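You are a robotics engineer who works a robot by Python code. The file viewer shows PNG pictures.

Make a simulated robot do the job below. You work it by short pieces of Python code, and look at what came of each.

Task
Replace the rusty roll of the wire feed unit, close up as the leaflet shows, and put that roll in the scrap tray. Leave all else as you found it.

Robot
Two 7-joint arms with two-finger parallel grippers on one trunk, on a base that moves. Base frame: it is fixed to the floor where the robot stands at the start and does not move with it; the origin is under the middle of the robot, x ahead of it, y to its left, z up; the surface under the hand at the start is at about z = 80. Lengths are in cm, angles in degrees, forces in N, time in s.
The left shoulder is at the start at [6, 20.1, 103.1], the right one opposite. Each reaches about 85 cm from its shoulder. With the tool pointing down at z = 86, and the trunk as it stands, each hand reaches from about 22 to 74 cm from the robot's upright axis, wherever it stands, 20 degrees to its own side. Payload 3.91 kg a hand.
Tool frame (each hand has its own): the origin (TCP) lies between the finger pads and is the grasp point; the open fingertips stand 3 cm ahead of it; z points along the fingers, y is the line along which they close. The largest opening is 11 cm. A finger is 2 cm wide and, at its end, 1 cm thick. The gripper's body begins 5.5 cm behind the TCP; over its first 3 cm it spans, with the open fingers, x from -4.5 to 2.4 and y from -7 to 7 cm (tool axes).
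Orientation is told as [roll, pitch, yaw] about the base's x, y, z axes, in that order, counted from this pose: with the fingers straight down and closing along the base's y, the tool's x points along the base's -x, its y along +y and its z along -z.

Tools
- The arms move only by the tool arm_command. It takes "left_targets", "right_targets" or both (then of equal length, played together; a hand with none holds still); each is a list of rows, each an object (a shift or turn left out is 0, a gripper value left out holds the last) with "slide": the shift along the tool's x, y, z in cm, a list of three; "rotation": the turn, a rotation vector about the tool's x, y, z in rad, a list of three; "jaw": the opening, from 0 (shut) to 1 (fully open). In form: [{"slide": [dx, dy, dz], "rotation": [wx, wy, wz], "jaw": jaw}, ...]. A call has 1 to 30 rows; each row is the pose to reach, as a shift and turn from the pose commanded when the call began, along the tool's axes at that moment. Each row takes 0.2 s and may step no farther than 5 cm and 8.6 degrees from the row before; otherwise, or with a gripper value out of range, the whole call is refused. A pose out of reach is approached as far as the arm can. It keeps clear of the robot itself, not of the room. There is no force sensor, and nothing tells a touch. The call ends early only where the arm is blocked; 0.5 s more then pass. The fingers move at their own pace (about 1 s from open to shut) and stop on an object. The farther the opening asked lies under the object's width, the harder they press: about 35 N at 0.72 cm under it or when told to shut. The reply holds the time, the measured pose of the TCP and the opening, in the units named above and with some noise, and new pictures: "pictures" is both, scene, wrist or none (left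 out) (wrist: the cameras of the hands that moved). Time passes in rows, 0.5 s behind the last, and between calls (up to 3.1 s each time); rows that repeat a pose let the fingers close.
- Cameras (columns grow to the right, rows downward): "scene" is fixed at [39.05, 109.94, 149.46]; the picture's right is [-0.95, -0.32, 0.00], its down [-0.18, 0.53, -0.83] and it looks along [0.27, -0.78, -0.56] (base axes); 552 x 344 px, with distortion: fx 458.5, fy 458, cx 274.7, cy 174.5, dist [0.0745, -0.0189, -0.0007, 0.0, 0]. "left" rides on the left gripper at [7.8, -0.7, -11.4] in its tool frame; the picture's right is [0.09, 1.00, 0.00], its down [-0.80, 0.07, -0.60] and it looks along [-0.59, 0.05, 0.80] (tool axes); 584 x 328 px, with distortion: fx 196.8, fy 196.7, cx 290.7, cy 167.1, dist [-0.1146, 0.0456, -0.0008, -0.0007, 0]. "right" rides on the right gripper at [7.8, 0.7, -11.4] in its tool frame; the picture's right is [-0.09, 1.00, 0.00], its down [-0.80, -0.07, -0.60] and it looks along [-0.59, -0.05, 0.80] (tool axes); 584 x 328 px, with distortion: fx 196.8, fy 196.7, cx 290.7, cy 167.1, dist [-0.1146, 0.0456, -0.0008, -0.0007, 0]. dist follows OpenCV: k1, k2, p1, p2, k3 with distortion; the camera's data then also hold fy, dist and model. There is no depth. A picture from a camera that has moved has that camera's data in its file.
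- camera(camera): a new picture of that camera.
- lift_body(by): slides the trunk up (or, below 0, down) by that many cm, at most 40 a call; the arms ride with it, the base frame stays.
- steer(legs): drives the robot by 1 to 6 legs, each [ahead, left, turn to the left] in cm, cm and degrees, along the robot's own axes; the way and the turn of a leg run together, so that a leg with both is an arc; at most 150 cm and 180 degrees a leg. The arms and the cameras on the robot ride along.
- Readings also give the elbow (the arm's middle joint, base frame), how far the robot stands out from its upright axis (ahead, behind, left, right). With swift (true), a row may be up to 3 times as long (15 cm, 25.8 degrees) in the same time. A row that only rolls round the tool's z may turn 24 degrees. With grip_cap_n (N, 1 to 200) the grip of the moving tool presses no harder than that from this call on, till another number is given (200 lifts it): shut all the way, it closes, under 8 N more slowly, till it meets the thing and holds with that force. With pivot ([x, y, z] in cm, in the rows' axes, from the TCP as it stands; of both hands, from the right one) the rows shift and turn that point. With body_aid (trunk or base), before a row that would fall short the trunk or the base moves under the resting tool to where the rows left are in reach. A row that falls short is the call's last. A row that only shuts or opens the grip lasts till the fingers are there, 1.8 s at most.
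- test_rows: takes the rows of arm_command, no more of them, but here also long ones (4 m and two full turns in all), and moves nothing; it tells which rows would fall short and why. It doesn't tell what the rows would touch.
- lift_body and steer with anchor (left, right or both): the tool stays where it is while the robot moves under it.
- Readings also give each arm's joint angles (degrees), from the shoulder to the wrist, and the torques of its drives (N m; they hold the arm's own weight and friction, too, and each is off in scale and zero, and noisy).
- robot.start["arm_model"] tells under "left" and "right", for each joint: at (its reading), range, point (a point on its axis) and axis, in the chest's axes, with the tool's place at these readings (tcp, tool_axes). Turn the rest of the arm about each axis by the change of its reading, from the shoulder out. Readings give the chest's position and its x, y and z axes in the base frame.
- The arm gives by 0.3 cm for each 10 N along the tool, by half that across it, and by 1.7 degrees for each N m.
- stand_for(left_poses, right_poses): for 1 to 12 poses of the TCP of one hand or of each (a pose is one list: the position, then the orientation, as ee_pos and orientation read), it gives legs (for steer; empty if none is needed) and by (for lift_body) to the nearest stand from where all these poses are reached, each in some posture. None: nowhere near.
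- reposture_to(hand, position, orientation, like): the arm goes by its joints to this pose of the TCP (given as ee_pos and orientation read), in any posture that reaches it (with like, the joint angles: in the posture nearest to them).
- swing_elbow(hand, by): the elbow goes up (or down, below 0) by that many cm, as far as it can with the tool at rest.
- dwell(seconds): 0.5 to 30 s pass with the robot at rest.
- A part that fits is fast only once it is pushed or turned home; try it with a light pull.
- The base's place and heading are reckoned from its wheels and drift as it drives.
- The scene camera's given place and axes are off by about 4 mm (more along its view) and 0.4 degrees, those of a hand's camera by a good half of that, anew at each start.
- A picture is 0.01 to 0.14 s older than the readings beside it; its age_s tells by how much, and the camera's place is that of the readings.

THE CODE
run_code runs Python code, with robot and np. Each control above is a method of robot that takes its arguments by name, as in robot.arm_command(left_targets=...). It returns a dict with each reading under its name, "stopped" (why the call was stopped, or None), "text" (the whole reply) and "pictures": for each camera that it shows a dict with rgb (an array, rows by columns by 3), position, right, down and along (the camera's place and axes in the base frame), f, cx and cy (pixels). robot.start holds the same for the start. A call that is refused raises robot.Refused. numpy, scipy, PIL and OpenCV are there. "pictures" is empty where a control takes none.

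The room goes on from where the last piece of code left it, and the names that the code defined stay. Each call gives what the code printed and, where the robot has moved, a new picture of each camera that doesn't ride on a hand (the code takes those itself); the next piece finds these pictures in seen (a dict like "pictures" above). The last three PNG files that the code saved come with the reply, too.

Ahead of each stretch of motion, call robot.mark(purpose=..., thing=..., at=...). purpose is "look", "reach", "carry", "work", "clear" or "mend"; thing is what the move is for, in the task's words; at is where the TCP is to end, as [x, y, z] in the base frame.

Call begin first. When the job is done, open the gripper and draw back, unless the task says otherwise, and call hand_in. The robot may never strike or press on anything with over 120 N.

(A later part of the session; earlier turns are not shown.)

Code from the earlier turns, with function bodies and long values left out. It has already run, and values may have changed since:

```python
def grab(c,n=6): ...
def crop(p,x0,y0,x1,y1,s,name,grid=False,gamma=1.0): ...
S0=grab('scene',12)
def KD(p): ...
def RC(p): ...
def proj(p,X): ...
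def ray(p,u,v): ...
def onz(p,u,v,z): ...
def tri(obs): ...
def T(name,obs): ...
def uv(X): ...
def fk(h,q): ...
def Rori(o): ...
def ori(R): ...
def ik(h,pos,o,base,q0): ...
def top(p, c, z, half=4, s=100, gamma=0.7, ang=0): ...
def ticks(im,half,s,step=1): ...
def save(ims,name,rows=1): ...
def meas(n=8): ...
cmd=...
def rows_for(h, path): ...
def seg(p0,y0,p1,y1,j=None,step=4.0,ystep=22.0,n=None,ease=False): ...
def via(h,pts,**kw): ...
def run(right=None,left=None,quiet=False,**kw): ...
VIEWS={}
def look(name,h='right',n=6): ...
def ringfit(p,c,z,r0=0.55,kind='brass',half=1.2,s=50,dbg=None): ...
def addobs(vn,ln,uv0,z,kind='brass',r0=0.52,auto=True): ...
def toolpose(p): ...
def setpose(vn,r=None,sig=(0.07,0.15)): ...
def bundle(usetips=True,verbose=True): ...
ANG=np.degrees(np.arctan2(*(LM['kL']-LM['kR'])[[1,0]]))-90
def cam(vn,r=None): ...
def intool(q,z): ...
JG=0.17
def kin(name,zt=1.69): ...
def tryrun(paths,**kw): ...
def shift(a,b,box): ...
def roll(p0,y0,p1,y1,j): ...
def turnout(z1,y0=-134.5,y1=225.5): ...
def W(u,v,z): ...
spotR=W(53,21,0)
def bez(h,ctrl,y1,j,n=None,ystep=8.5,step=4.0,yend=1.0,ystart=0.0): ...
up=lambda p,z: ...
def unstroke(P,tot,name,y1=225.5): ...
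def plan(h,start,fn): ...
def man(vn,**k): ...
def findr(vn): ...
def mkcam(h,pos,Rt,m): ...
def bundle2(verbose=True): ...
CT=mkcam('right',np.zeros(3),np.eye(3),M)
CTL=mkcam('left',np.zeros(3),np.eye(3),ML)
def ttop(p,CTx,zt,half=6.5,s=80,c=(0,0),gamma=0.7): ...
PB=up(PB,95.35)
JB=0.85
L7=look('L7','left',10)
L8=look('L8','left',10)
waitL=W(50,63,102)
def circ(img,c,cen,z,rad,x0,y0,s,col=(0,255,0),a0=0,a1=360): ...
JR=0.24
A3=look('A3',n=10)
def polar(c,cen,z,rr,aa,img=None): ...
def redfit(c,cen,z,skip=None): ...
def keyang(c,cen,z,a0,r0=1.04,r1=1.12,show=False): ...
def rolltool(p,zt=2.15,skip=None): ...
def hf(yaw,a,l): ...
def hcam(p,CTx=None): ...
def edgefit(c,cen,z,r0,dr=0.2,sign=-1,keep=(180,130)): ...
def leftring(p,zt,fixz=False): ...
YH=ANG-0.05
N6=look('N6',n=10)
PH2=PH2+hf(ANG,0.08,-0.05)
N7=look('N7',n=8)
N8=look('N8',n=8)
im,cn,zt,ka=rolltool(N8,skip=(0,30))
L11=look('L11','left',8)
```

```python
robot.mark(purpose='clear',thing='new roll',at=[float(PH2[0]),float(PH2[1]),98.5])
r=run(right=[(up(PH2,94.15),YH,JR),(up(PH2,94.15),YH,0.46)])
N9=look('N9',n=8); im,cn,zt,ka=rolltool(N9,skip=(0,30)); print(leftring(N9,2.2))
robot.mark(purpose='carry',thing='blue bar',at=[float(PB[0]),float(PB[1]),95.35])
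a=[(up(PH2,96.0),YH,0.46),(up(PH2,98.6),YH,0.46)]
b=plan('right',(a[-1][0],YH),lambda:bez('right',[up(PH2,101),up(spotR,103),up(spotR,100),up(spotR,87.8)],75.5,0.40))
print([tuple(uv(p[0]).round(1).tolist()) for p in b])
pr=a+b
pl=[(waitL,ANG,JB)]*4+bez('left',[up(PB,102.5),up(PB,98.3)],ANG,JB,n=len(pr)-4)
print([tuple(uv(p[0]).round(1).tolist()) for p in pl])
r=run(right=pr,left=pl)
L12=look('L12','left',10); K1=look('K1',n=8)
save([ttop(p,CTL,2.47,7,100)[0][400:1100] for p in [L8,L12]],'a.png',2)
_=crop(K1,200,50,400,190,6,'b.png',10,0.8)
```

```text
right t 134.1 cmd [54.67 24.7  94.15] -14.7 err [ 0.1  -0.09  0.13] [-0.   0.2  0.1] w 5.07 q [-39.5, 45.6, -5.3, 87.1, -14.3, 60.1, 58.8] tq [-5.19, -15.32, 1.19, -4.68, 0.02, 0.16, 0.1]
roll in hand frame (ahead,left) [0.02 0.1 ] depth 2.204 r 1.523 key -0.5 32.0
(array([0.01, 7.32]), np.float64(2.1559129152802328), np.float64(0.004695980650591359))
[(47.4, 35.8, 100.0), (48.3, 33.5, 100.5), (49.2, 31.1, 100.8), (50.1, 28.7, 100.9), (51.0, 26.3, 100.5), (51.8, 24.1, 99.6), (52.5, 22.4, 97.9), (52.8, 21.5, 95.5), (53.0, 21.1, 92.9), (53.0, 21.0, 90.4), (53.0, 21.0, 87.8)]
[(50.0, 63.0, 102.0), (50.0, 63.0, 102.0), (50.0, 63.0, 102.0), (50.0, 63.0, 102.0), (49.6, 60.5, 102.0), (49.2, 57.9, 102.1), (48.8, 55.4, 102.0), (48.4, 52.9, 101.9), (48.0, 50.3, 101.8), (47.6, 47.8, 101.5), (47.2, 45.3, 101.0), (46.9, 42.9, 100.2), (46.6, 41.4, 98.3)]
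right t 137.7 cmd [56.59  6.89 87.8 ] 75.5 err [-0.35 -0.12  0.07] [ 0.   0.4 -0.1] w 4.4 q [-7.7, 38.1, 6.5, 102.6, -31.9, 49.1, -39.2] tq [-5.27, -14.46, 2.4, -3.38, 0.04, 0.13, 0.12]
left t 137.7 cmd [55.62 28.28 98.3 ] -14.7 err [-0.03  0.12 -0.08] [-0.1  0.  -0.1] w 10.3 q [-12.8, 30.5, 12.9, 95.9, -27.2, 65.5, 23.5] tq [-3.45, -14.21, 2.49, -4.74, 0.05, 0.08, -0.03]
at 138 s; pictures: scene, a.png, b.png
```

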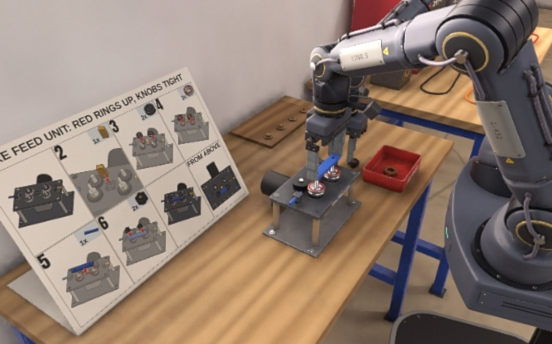

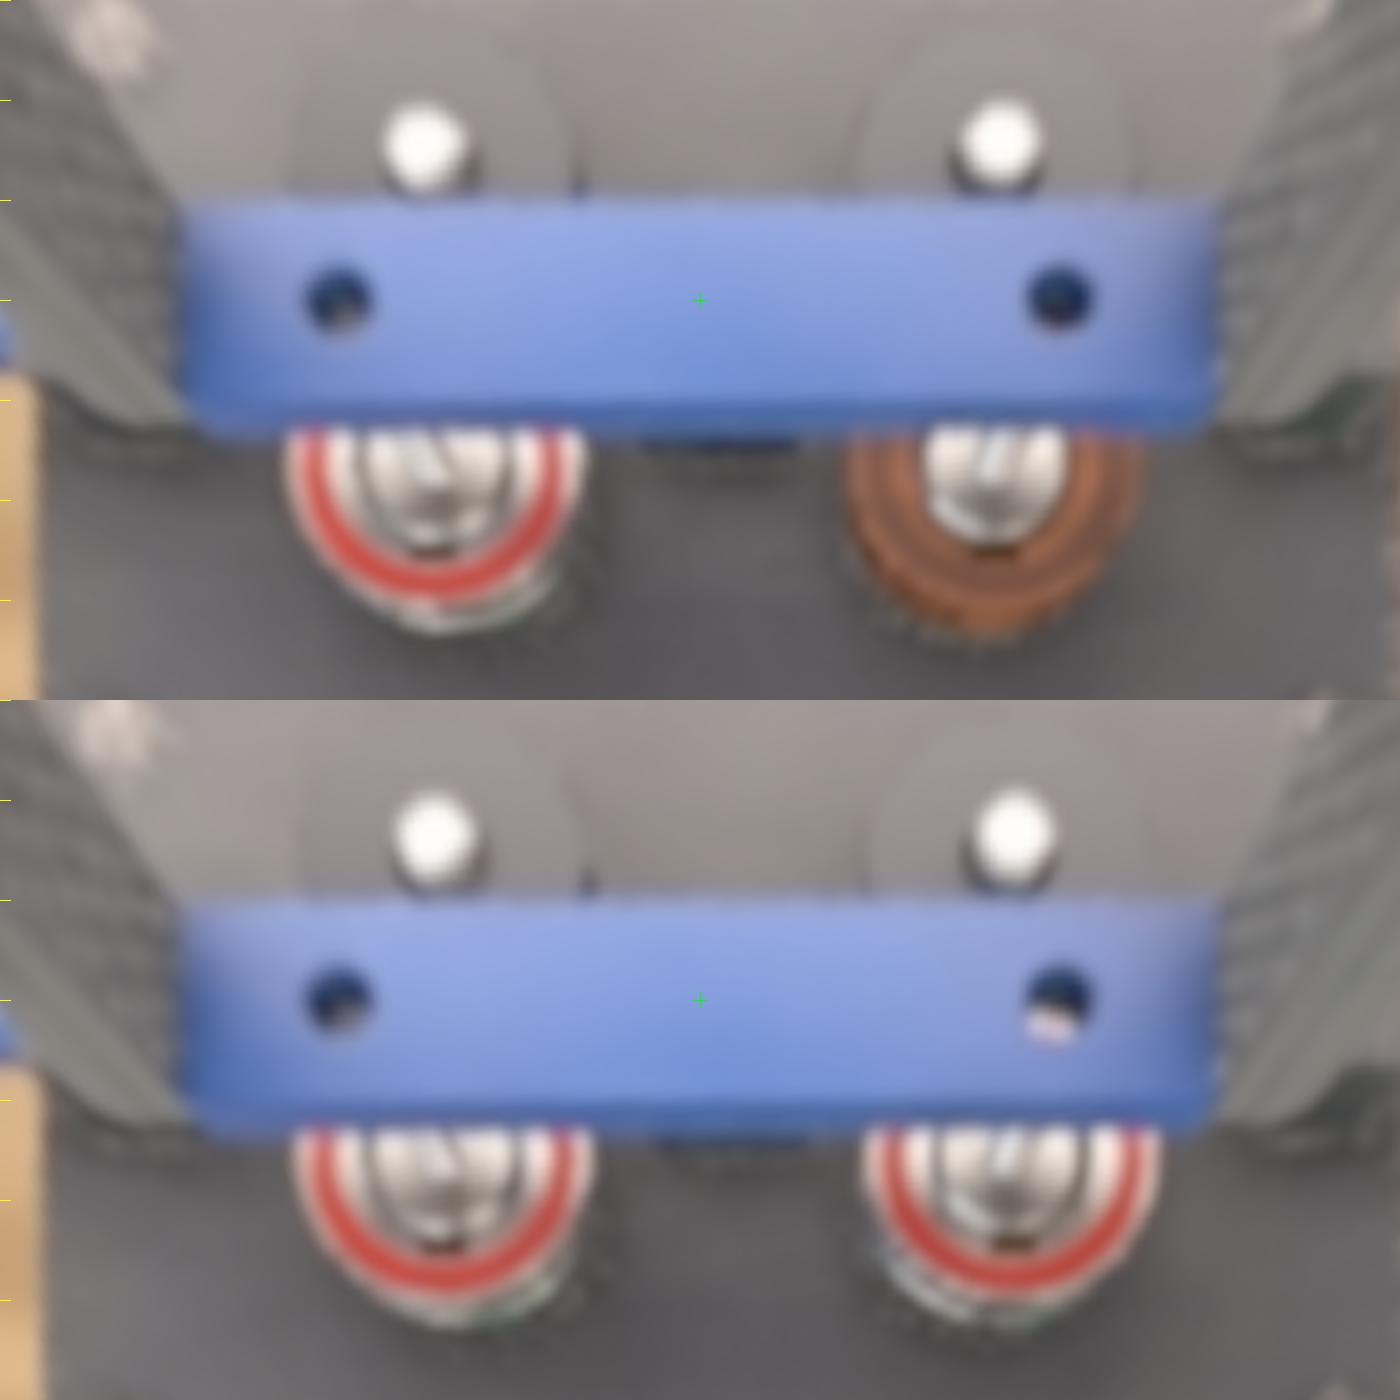

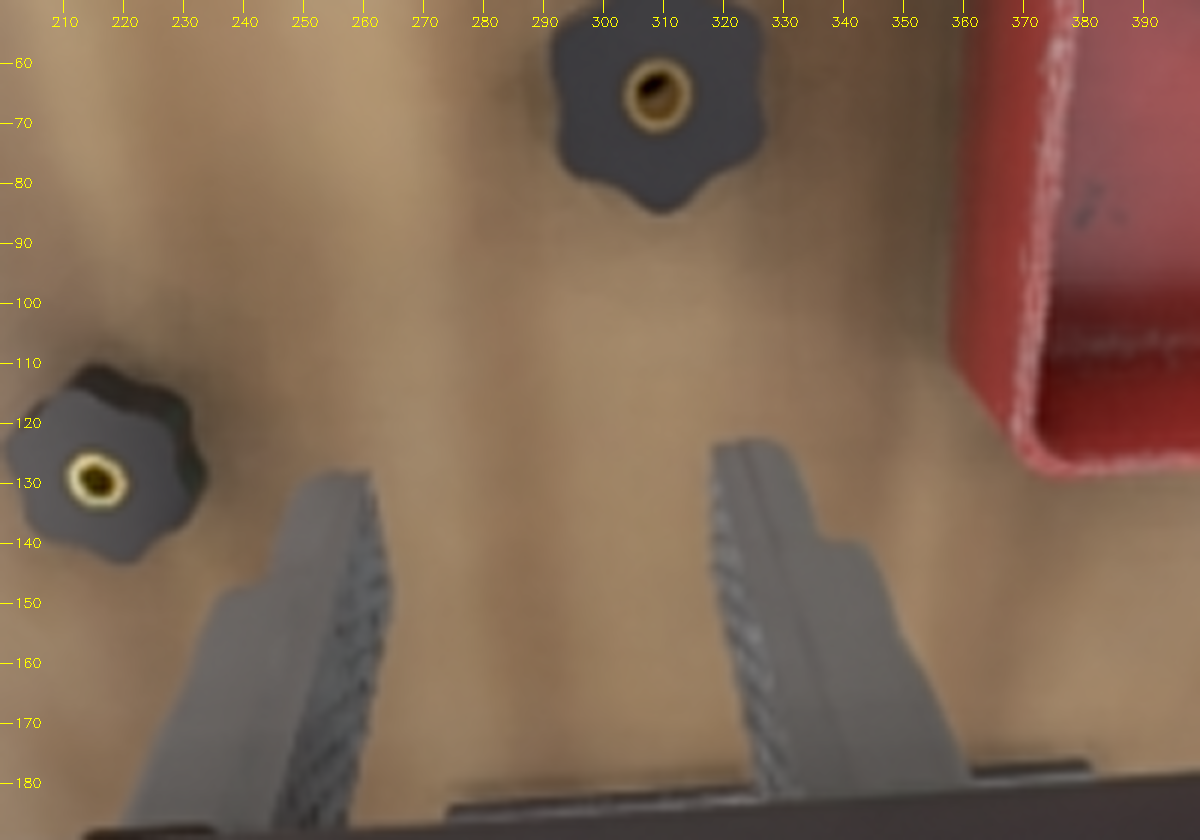

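```python
for vn,q in [('G14',(289.4,141.4)),('H6',(381,136)),('H7',(381,136)),('RW',(320.5,99.5)),('RW4',(320.5,99.5)),('K1',(309,65.3))]:
    c=cam(vn); qq,rad,sd=ringfit(c,onz(c,*q,82.05),82.05,0.47); print(vn,qq,round(rad,2),round(sd,3),uv(onz(c,*qq,82.05)))
c=cam('K1'); qq,rad,sd=ringfit(c,onz(c,215.5,129.5,82.05),82.05,0.47); print('other',uv(onz(c,*qq,82.05)),rad)
save([crop(VIEWS[v],0,60,90,140,5,'t.png',10,0.8) for v in ['L9','L10','L11']],'a.png')
_=crop(VIEWS['N1'],0,0,584,220,3,'b.png',20,0.8)
_=crop(VIEWS['A1'],0,0,584,220,3,'c.png',20,0.8)
```

```text
G14 [289.39 141.35] 0.45 0.015 [53.06 20.84 82.05]
H6 [381.21 135.92] 0.47 0.015 [53.07 20.81 82.05]
H7 [381.57 136.76] 0.47 0.014 [53.09 20.69 82.05]
RW [320.74  99.85] 0.46 0.043 [52.98 20.84 82.05]
RW4 [320.66  99.91] 0.46 0.04 [52.98 20.83 82.05]
K1 [309.15  65.41] 0.46 0.01 [50.66 16.   82.05]
other [59.93 20.92 82.05] 0.48978421039244624
at 138 s; pictures: a.png, b.png, c.png
```

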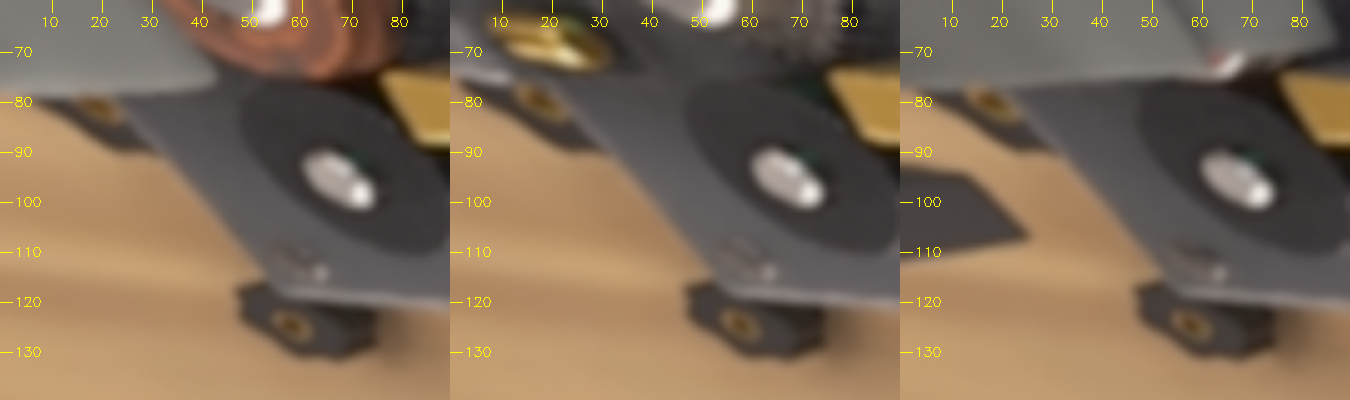

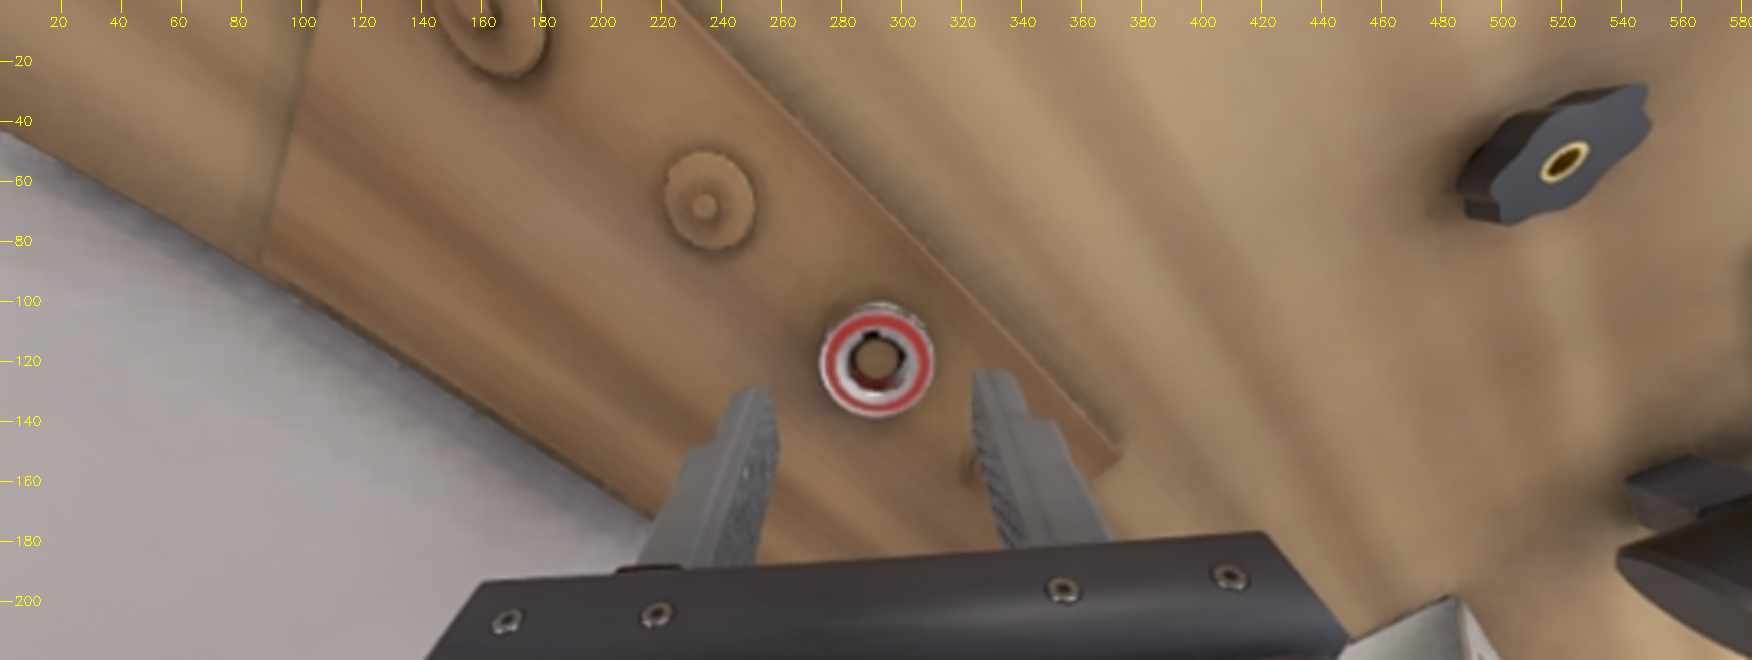

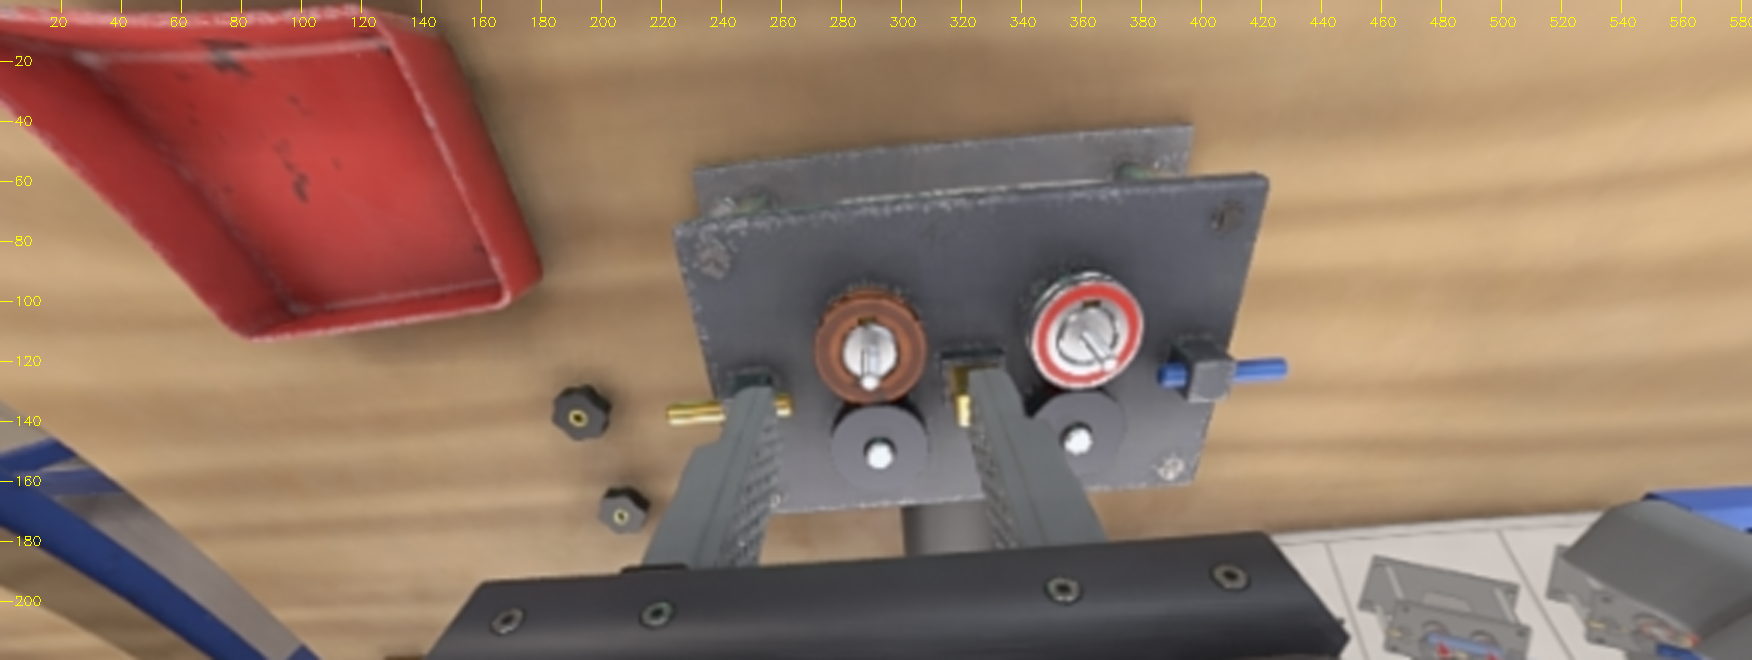

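```python
K2=look('K2',n=6); c=cam('K2'); qq,rad,sd=ringfit(c,W(50.66,16,82.05),82.05,0.47); print(qq,uv(onz(c,*qq,82.05)))
S4=grab('scene',8)
save([crop(S0,220,90,440,260,4,'t.png'),crop(S4,220,90,440,260,4,'t.png')],'a.png')
_=crop(K2,0,0,584,220,3,'b.png',20,0.8)
save([crop(VIEWS[v],60,60,260,200,4,'t.png',20,0.8) for v in ['N4','N9']],'c.png')
```

```text
[309.18  65.41] [50.66 16.   82.05]
at 138 s; pictures: b.png, t.png, c.png
```

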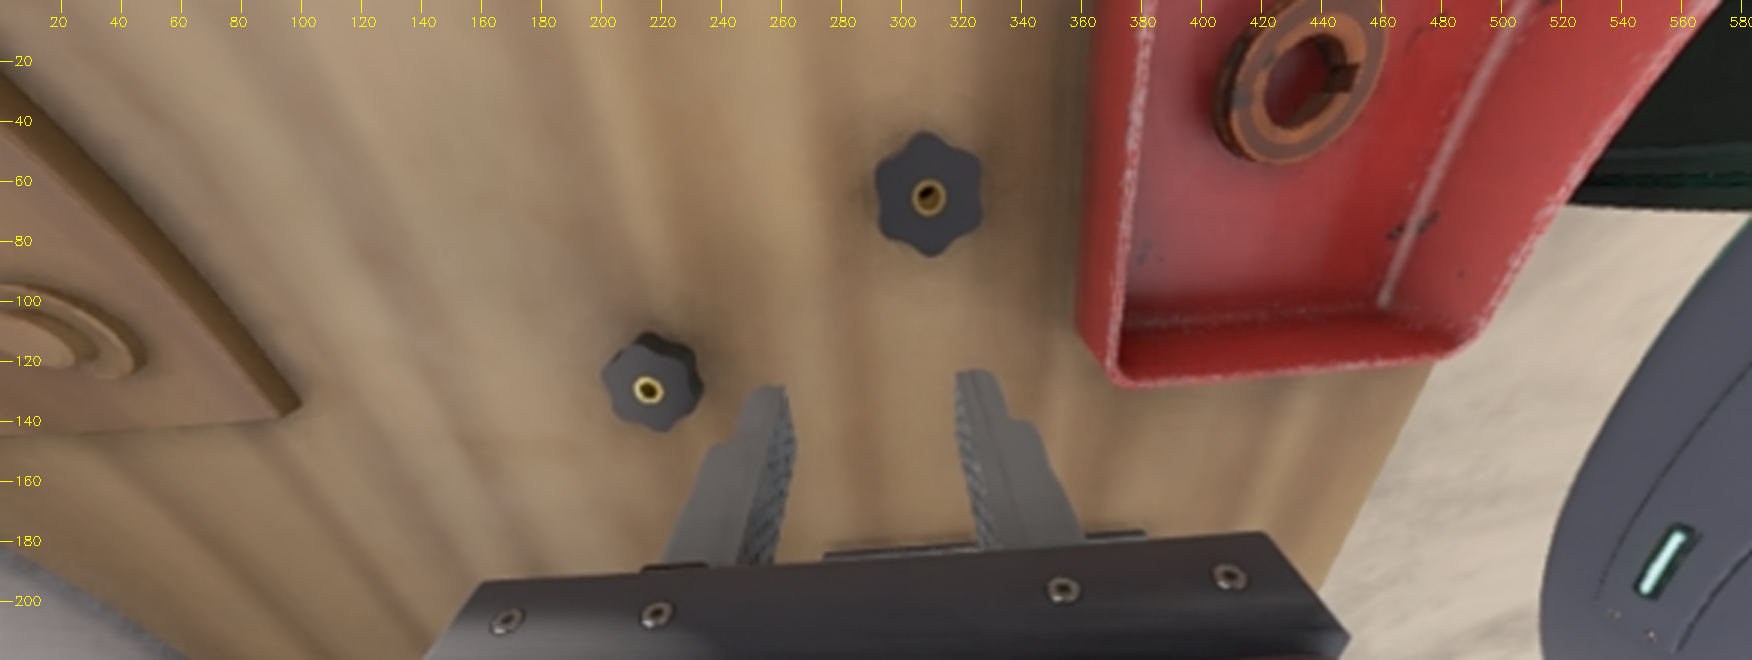

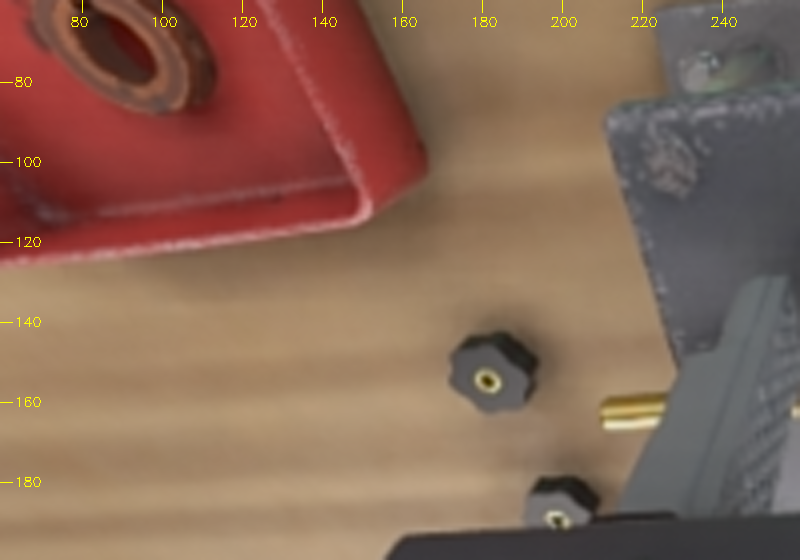

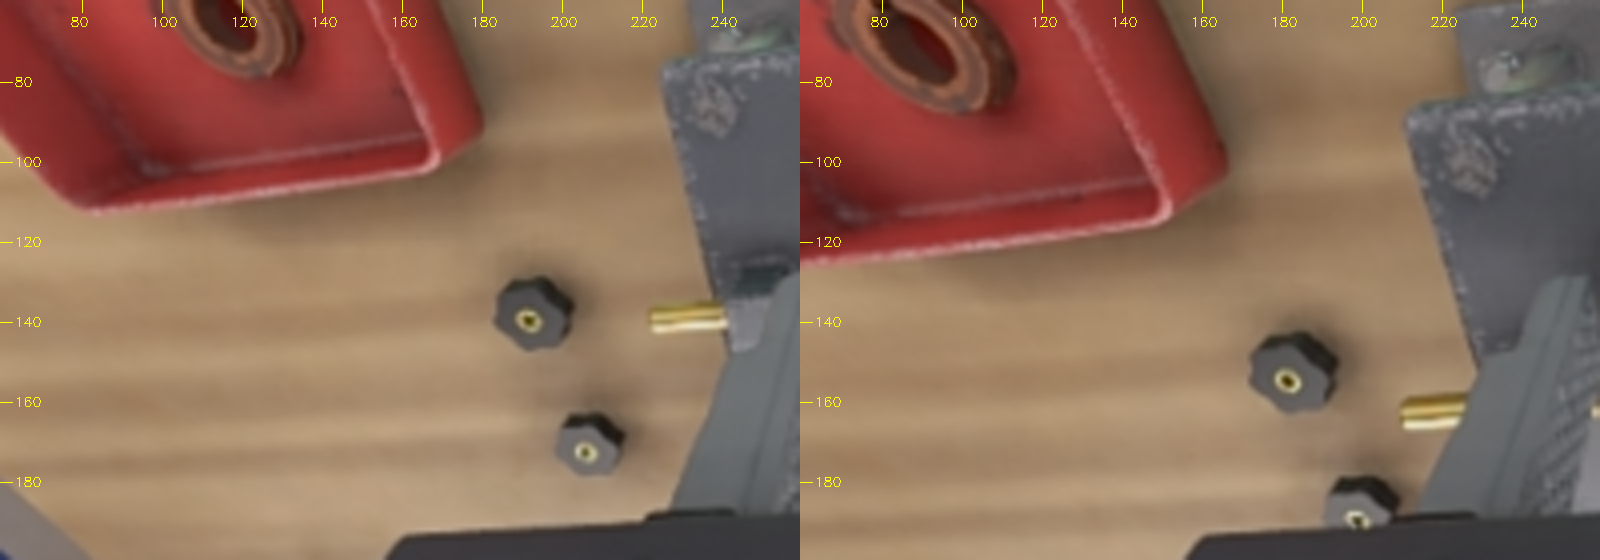

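```python
def blob(d,cen,z,R=0.75,thr=0.5,dark=False):
    cen=np.array(cen[:2],float)
    for it in range(4):
        im=top(d,cen,z,R,60,1.0).astype(float).mean(2)
        if dark: im=255-im
        n=im.shape[0]; g=-((np.arange(n)+0.5)/60-R); B,A=np.meshgrid(g,g,indexing='ij'); m=np.hypot(A,B)<R
        bg=np.median(im[(np.hypot(A,B)>R*0.85)&m]); w=np.clip((im-bg)/(im[m].max()-bg)-thr,0,None)*m; w=np.minimum(w,0.25)
        cen=cen+[(w*B).sum()/w.sum(),(w*A).sum()/w.sum()]
    return cen
def leftfix(p,zr,arc=60):
    d=hcam(p,CTL)
    for it in range(4):
        a=blob(d,[3.8,3.58],-(zr-0.36)); b=blob(d,[3.8,-3.58],-(zr-0.36)); sp=np.linalg.norm(a-b)
        zr=(zr-0.36+11.2)*7.165/sp-11.2+0.36
    return a,b,zr
for n_,zr in [('L5',4.3),('L6',3.3),('L7',3.25),('L8',6.2),('L12',6.2)]:
    a,b,z_=leftfix(VIEWS[n_],zr); tp=toolpose(VIEWS[n_])
    print(n_,'pins mid',((a+b)/2).round(3).tolist(),'yaw',round(np.degrees(np.arctan2(b[0]-a[0],a[1]-b[1])),2),'depth',round(z_,3),'tcp',uv(tp[0]),ori(tp[1]))
for n_ in ['L8','L12']:
    d=hcam(VIEWS[n_],CTL); print(n_,'holes',blob(d,[0,3.58],-2.47,0.6,0.4,True),blob(d,[0,-3.58],-2.47,0.6,0.4,True))
d=hcam(L12,CTL)
for z in [6.0,6.1,6.2,6.3]: print(z,redfit(d,[0,3.5],-z,(0,85)),redfit(d,[0,-3.7],-z,(0,85)))
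```

```text
L5 pins mid [3.695, -0.002] yaw 0.44 depth 4.169 tcp [46.78 41.53 96.31] [ -0.26   0.04 -14.8 ]
L6 pins mid [3.703, 0.041] yaw 0.4 depth 3.22 tcp [46.67 41.43 95.4 ] [ -0.2    0.07 -14.78]
L7 pins mid [3.736, 0.051] yaw 0.43 depth 3.158 tcp [46.64 41.43 95.35] [ -0.2    0.12 -14.78]
L8 pins mid [3.744, 0.025] yaw 0.45 depth 6.082 tcp [46.62 41.45 98.29] [ -0.24   0.15 -14.81]
L12 pins mid [3.796, -0.126] yaw 0.29 depth 6.005 tcp [46.66 41.56 98.29] [ -0.13   0.03 -14.81]
L8 holes [-0.01  3.62] [ 0.   -3.61]
L12 holes [-0.    3.63] [ 0.07 -3.63]
6.0 (array([-0.04,  3.43]), np.float64(1.5163121640136465), np.float64(0.005308741989484138)) (array([-0.03, -3.74]), np.float64(1.5108949177320221), np.float64(0.00427631541054752))
6.1 (array([0.  , 3.45]), np.float64(1.5251407897558118), np.float64(0.005341485309954116)) (array([ 0.01, -3.76]), np.float64(1.5196398386436218), np.float64(0.004313862991120209))
6.2 (array([0.05, 3.47]), np.float64(1.533878415067348), np.float64(0.005361284010950438)) (array([ 0.06, -3.77]), np.float64(1.528432141027438), np.float64(0.004340990169341675))
6.3 (array([0.09, 3.5 ]), np.float64(1.5427841019468969), np.float64(0.005396309719123267)) (array([ 0.1 , -3.79]), np.float64(1.537207737455588), np.float64(0.004382460277406253))
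at 138 s; pictures: none, as the robot has not moved
```

```python
spotR2=W(50.66,16.0,0)
PB2=PB+hf(ANG,0.03,-0.15)
pr=via('right',[(up(spotR2,87.0),135.5,0.40)],ystep=8.5)
pl=seg(up(PB,98.3),ANG,up(PB2,97.85),ANG,JB,n=3)
r=run(right=pr,left=pl)
L13=look('L13','left',10); K3=look('K3',n=8)
def barfix(p,zr):
    a,b,z_=leftfix(p,zr); d=hcam(p,CTL); z2=z_+0.08
    r1=redfit(d,[0,3.58],-z2,(0,95));r2=redfit(d,[0,-3.58],-z2,(0,95))
    print('pins mid - ref',((a+b)/2-[3.74,0.04]).round(3).tolist(),'yaw',round(np.degrees(np.arctan2(b[0]-a[0],a[1]-b[1]))-0.43,2),'depth',round(z_,3),'rings',r1[0].round(3).tolist(),r2[0].round(3).tolist(),round(r1[1],3),round(r2[1],3))
barfix(L13,5.6)
save([ttop(L13,CTL,2.47,7,100)[0][400:1100]],'a.png')
_=crop(K3,200,50,400,190,6,'b.png',10,0.8)
```

```text
right t 140.5 cmd [53.06  2.65 87.  ] 135.5 err [-0.19 -0.13  0.09] [-0.   0.3 -0.2] w 4.4 q [7.1, 33.8, 18.2, 111.3, -42.1, 48.0, -94.8] tq [-5.32, -12.46, 2.68, -3.06, -0.08, 0.03, 0.13]
left t 140.5 cmd [55.61 28.13 97.85] -14.7 err [ 0.03  0.14 -0.13] [-0.1  0.  -0.1] w 10.3 q [-12.9, 31.0, 12.8, 96.1, -27.4, 64.9, 23.8] tq [-3.83, -14.33, 2.61, -4.5, -0.01, -0.02, 0.0]
pins mid - ref [-0.037, -0.071] yaw 0.06 depth 5.536 rings [-0.081, 3.537] [-0.071, -3.653] 1.522 1.517
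at 140 s; pictures: scene, a.png, b.png
```

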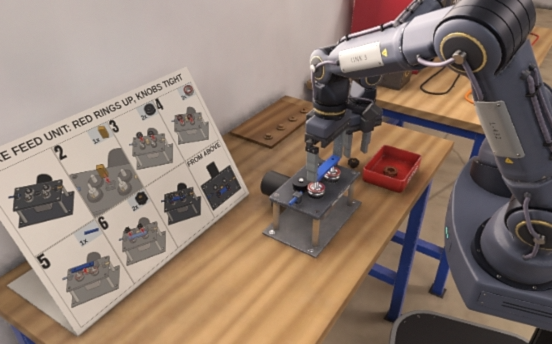

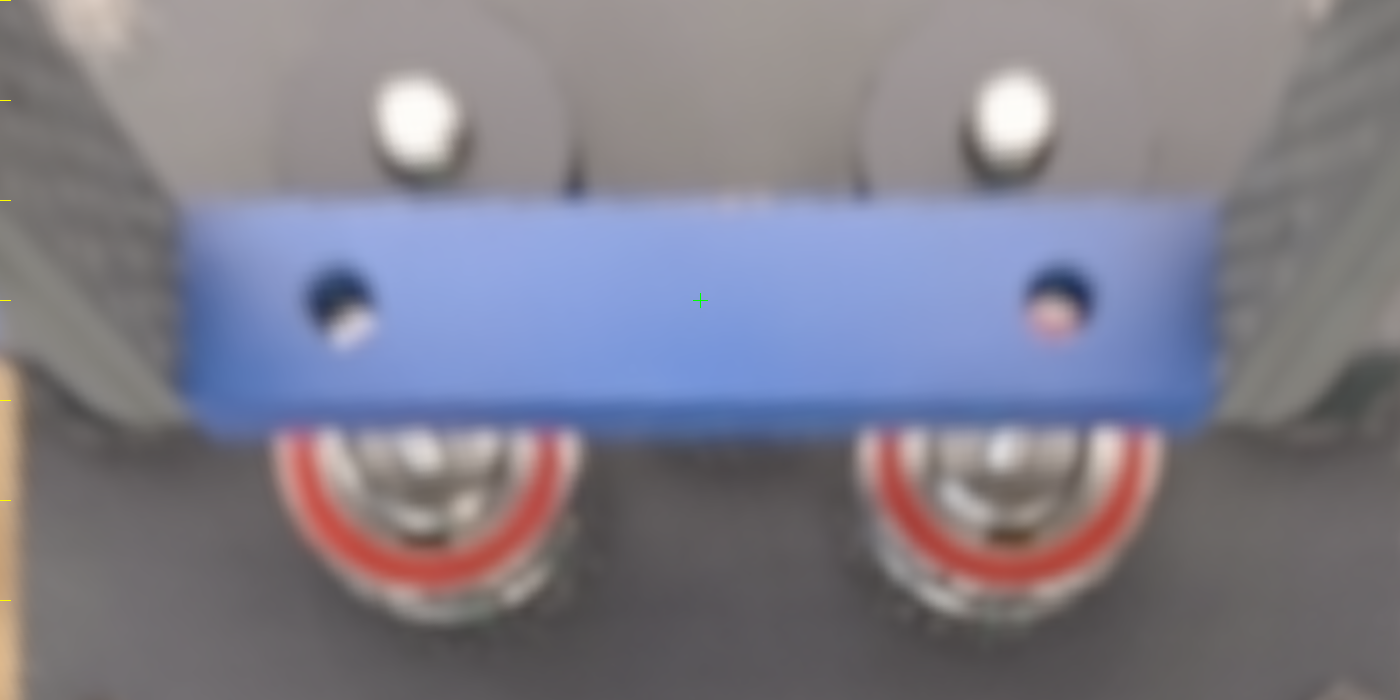

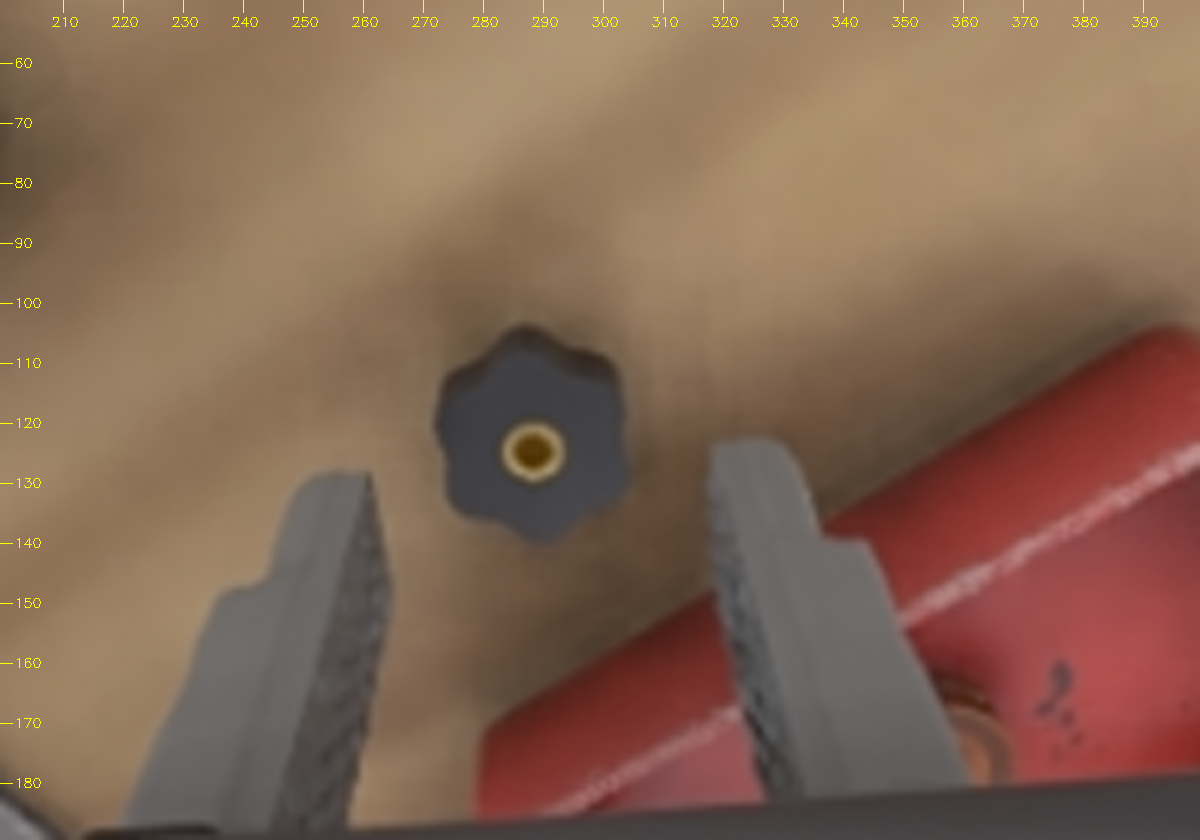

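```python
PB2=PB2+hf(ANG,-0.04,-0.055)
r=run(left=[(up(PB2,z),ANG,JB) for z in [97.75,97.55,97.35,97.1]])
L14=look('L14','left',10); barfix(L14,4.9)
save([ttop(L14,CTL,2.47,7,100)[0][400:1100]],'a.png')
```

```text
left t 141.9 cmd [55.55 28.08 97.1 ] -14.7 err [0.18 0.13 0.  ] [-0.2  0.1 -0. ] w 10.3 q [-12.9, 31.6, 12.5, 96.8, -27.8, 63.7, 24.3] tq [-4.42, -14.45, 2.89, -4.05, 0.23, -0.15, 0.0]
pins mid - ref [0.012, 0.028] yaw -0.06 depth 4.802 rings [-0.02, 3.635] [-0.024, -3.569] 1.536 1.526
at 142 s; pictures: scene, a.png
```

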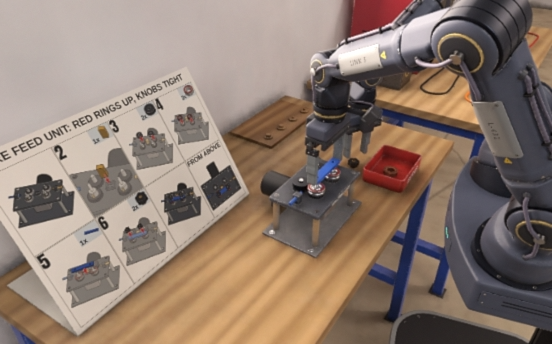

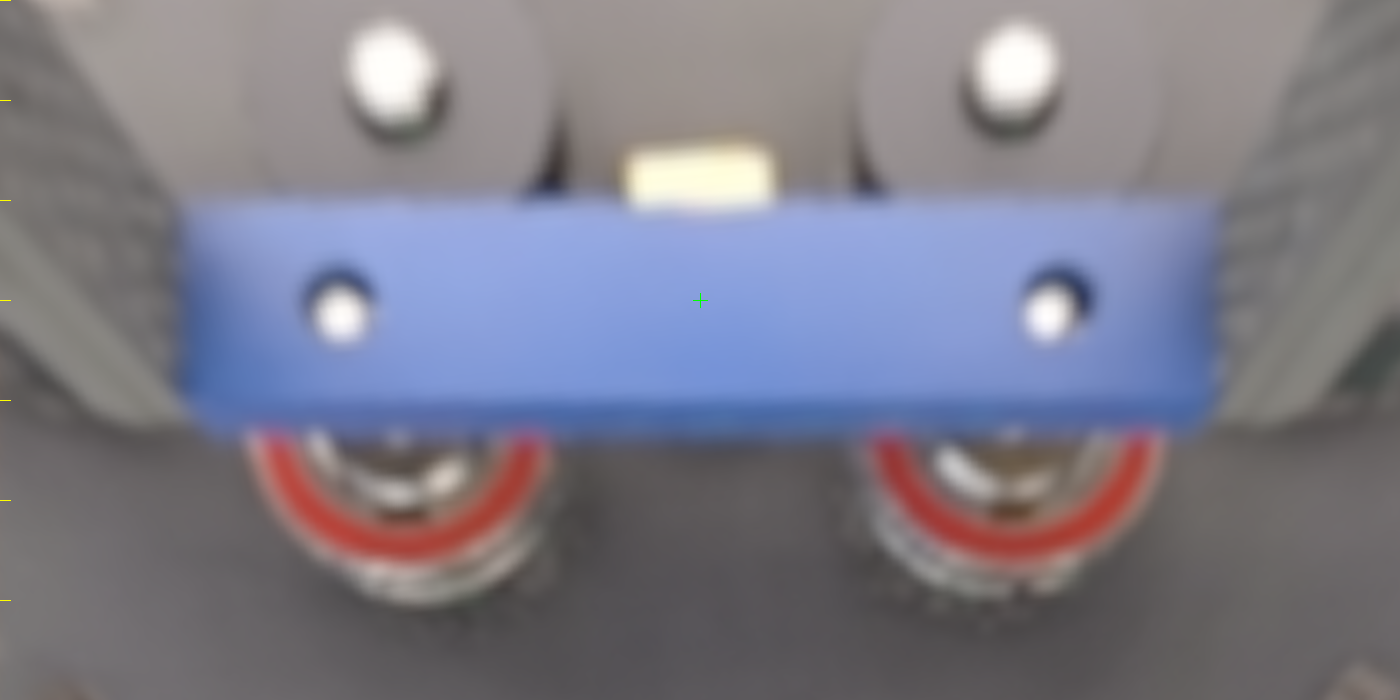

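```python
PB2=PB2+hf(ANG,0.0,0.03)
r=run(left=[(up(PB2,z),ANG,JB) for z in [96.6,96.1,95.65,95.35,95.1]])
L15=look('L15','left',10); a,b,z_=leftfix(L15,3.2); print((a+b)/2,z_)
save([ttop(p,CTL,2.47,7,100)[0][400:1000] for p in [L7,L15]],'a.png',2)
```

```text
left t 143.1 cmd [55.56 28.11 95.1 ] -14.7 err [0.16 0.09 0.3 ] [-0.1 -0.1 -0.1] w 10.3 q [-12.5, 33.1, 11.8, 98.0, -28.6, 60.8, 24.7] tq [-3.29, -10.59, 1.54, -2.64, -0.11, -0.19, 0.04]
[3.7  0.02] 3.1357637131936476
at 143 s; pictures: scene, a.png
```

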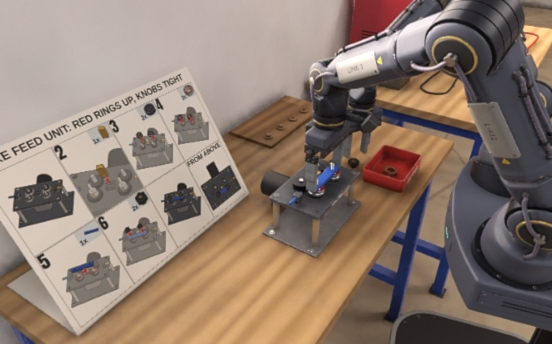

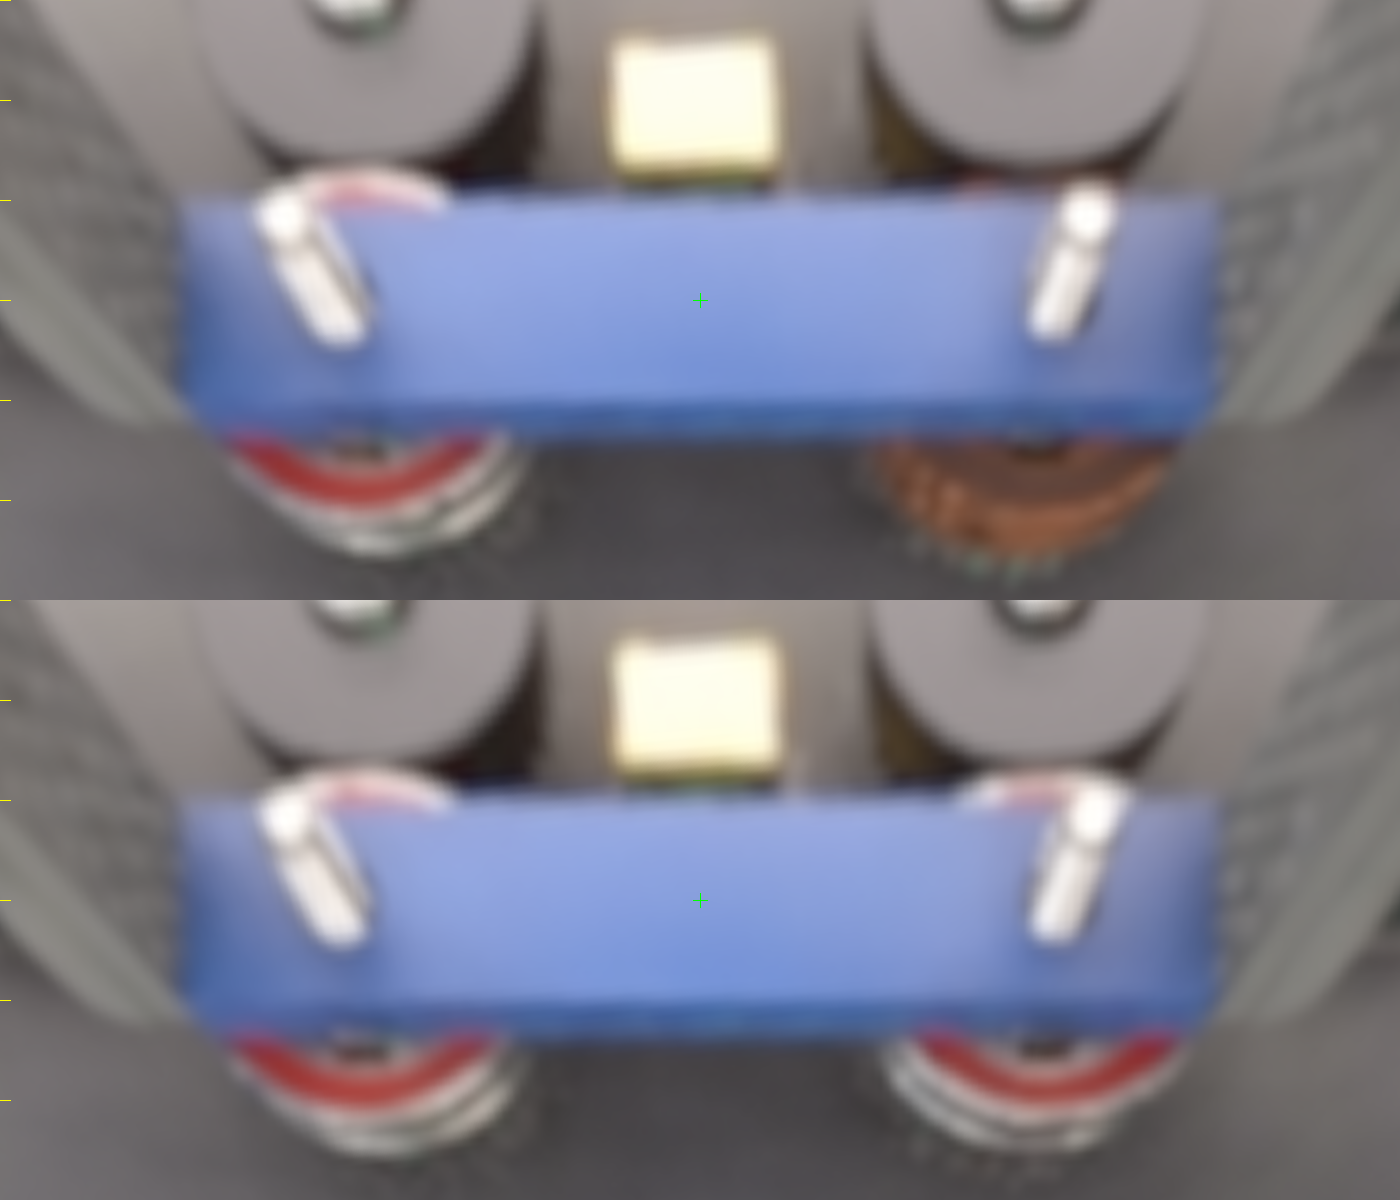

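```python
robot.mark(purpose='clear',thing='blue bar',at=[39.0,62.0,111.0])
r=run(left=[(up(PB2,95.35),ANG,JB),(up(PB2,95.35),ANG,1.0)])
def knobhand(p,zt):
    d=hcam(p); q0=None
    q,rad,sd=ringfit(d,[0,0],-zt,0.47); X=onz(d,*q,-zt); print('knob in hand (ahead,left)',X[:2].round(3).tolist(),'px',q,'r',round(rad,3),'sd',round(sd,3)); return X[:2]
K4=look('K4',n=8)
o=knobhand(K4,5.0)
PK=up(spotR2+hf(135.5,o[0],o[1])*0.8,83.68)
robot.mark(purpose='reach',thing='right knob',at=[float(x) for x in PK])
a=[(up(PB2,96.6),ANG,1.0),(up(PB2,98.8),ANG,1.0)]
b=plan('left',(a[-1][0],ANG),lambda:bez('left',[up(PB2,106),[48,45,110],[39,62,111.25]],0.0,1.0,step=4.2))
pl=a+b
pr=[(cmd['right'][0],135.5,0.40)]*(len(pl)-4)+[(up(PK,z),135.5,0.38) for z in [86.0,85.0,84.2,83.68]]
r=run(right=pr,left=pl)
K5=look('K5',n=8); o=knobhand(K5,1.69); print(toolpose(K5)[0])
save([ttop(K5,CT,1.69,3,130)[0]],'a.png')
```

```text
left t 143.8 cmd [55.56 28.11 95.35] -14.7 err [ 0.08  0.07 -0.12] [-0.1  0.  -0.1] w 10.99 q [-12.5, 33.2, 11.8, 98.0, -28.6, 60.9, 24.7] tq [-4.1, -14.19, 2.48, -3.89, -0.09, -0.12, 0.06]
knob in hand (ahead,left) [-0.034, -0.079] px [289.5 125.4] r 0.466 sd 0.018
right t 147.1 cmd [53.12  2.67 83.68] 135.5 err [-0.17  0.14  0.07] [ 0.  -0.1 -0.3] w 4.17 q [6.6, 38.3, 15.5, 111.8, -46.0, 43.1, -91.8] tq [-5.02, -14.16, 2.92, -2.24, 0.02, 0.12, 0.09]
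left t 147.1 cmd [ 39.    62.   111.25] 0.0 err [ 0.24 -0.05 -0.05] [-0.3  0.2  0. ] w 10.99 q [12.7, -10.2, -11.3, 97.5, -20.1, 84.5, -23.5] tq [-1.05, -5.15, 2.34, -4.98, -0.07, -0.02, 0.03]
knob in hand (ahead,left) [-0.236, 0.04] px [290.7  141.24] r 0.464 sd 0.012
[52.92  2.88 83.76]
at 147 s; pictures: scene, a.png
```

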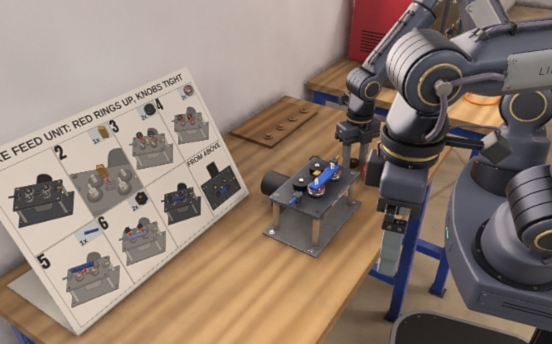

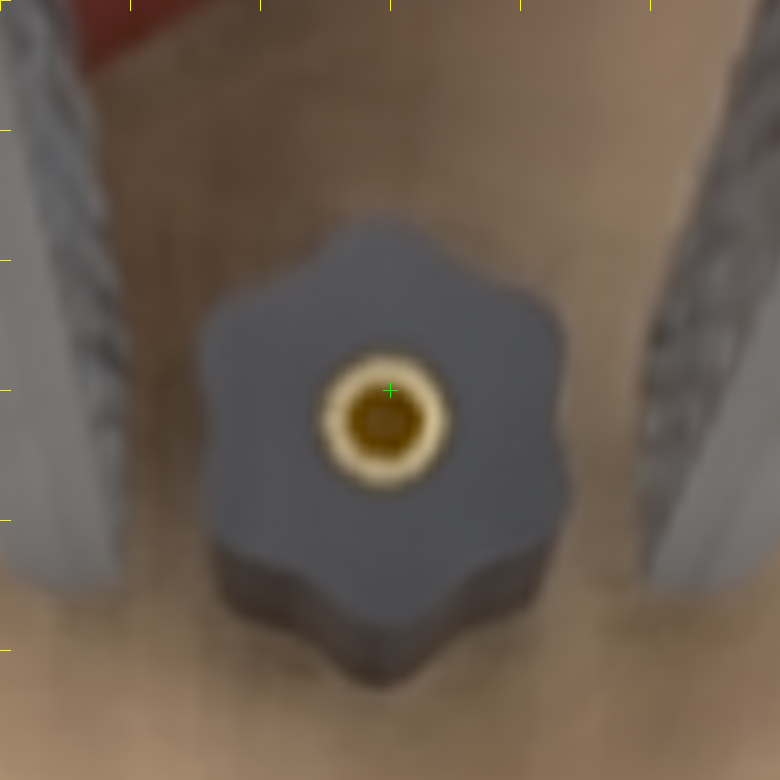

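```python
knobhand(VIEWS['G0'],1.69)
PK=PK+hf(135.5,-0.17,0.04)
r=run(right=[(PK,135.5,0.38),(PK,135.5,0.38),(PK,135.5,JG)])
K6=look('K6',n=8); o=knobhand(K6,1.69); print(toolpose(K6)[0])
save([ttop(p,CT,1.69,3,130)[0] for p in [K6,VIEWS['G11']]],'a.png')
```

```text
knob in hand (ahead,left) [0.001, -0.004] px [290.4  143.97] r 0.467 sd 0.012
right t 148.3 cmd [53.22  2.53 83.68] 135.5 err [-0.02  0.16  0.12] [ 0.1 -0.1 -0.3] w 2.97 q [6.9, 38.5, 15.6, 111.3, -45.9, 43.3, -92.3] tq [-4.69, -13.76, 2.6, -1.59, 0.06, 0.14, 0.09]
knob in hand (ahead,left) [0.026, 0.001] px [290.5  144.25] r 0.463 sd 0.011
[53.18  2.64 83.71]
at 148 s; pictures: scene, a.png
```

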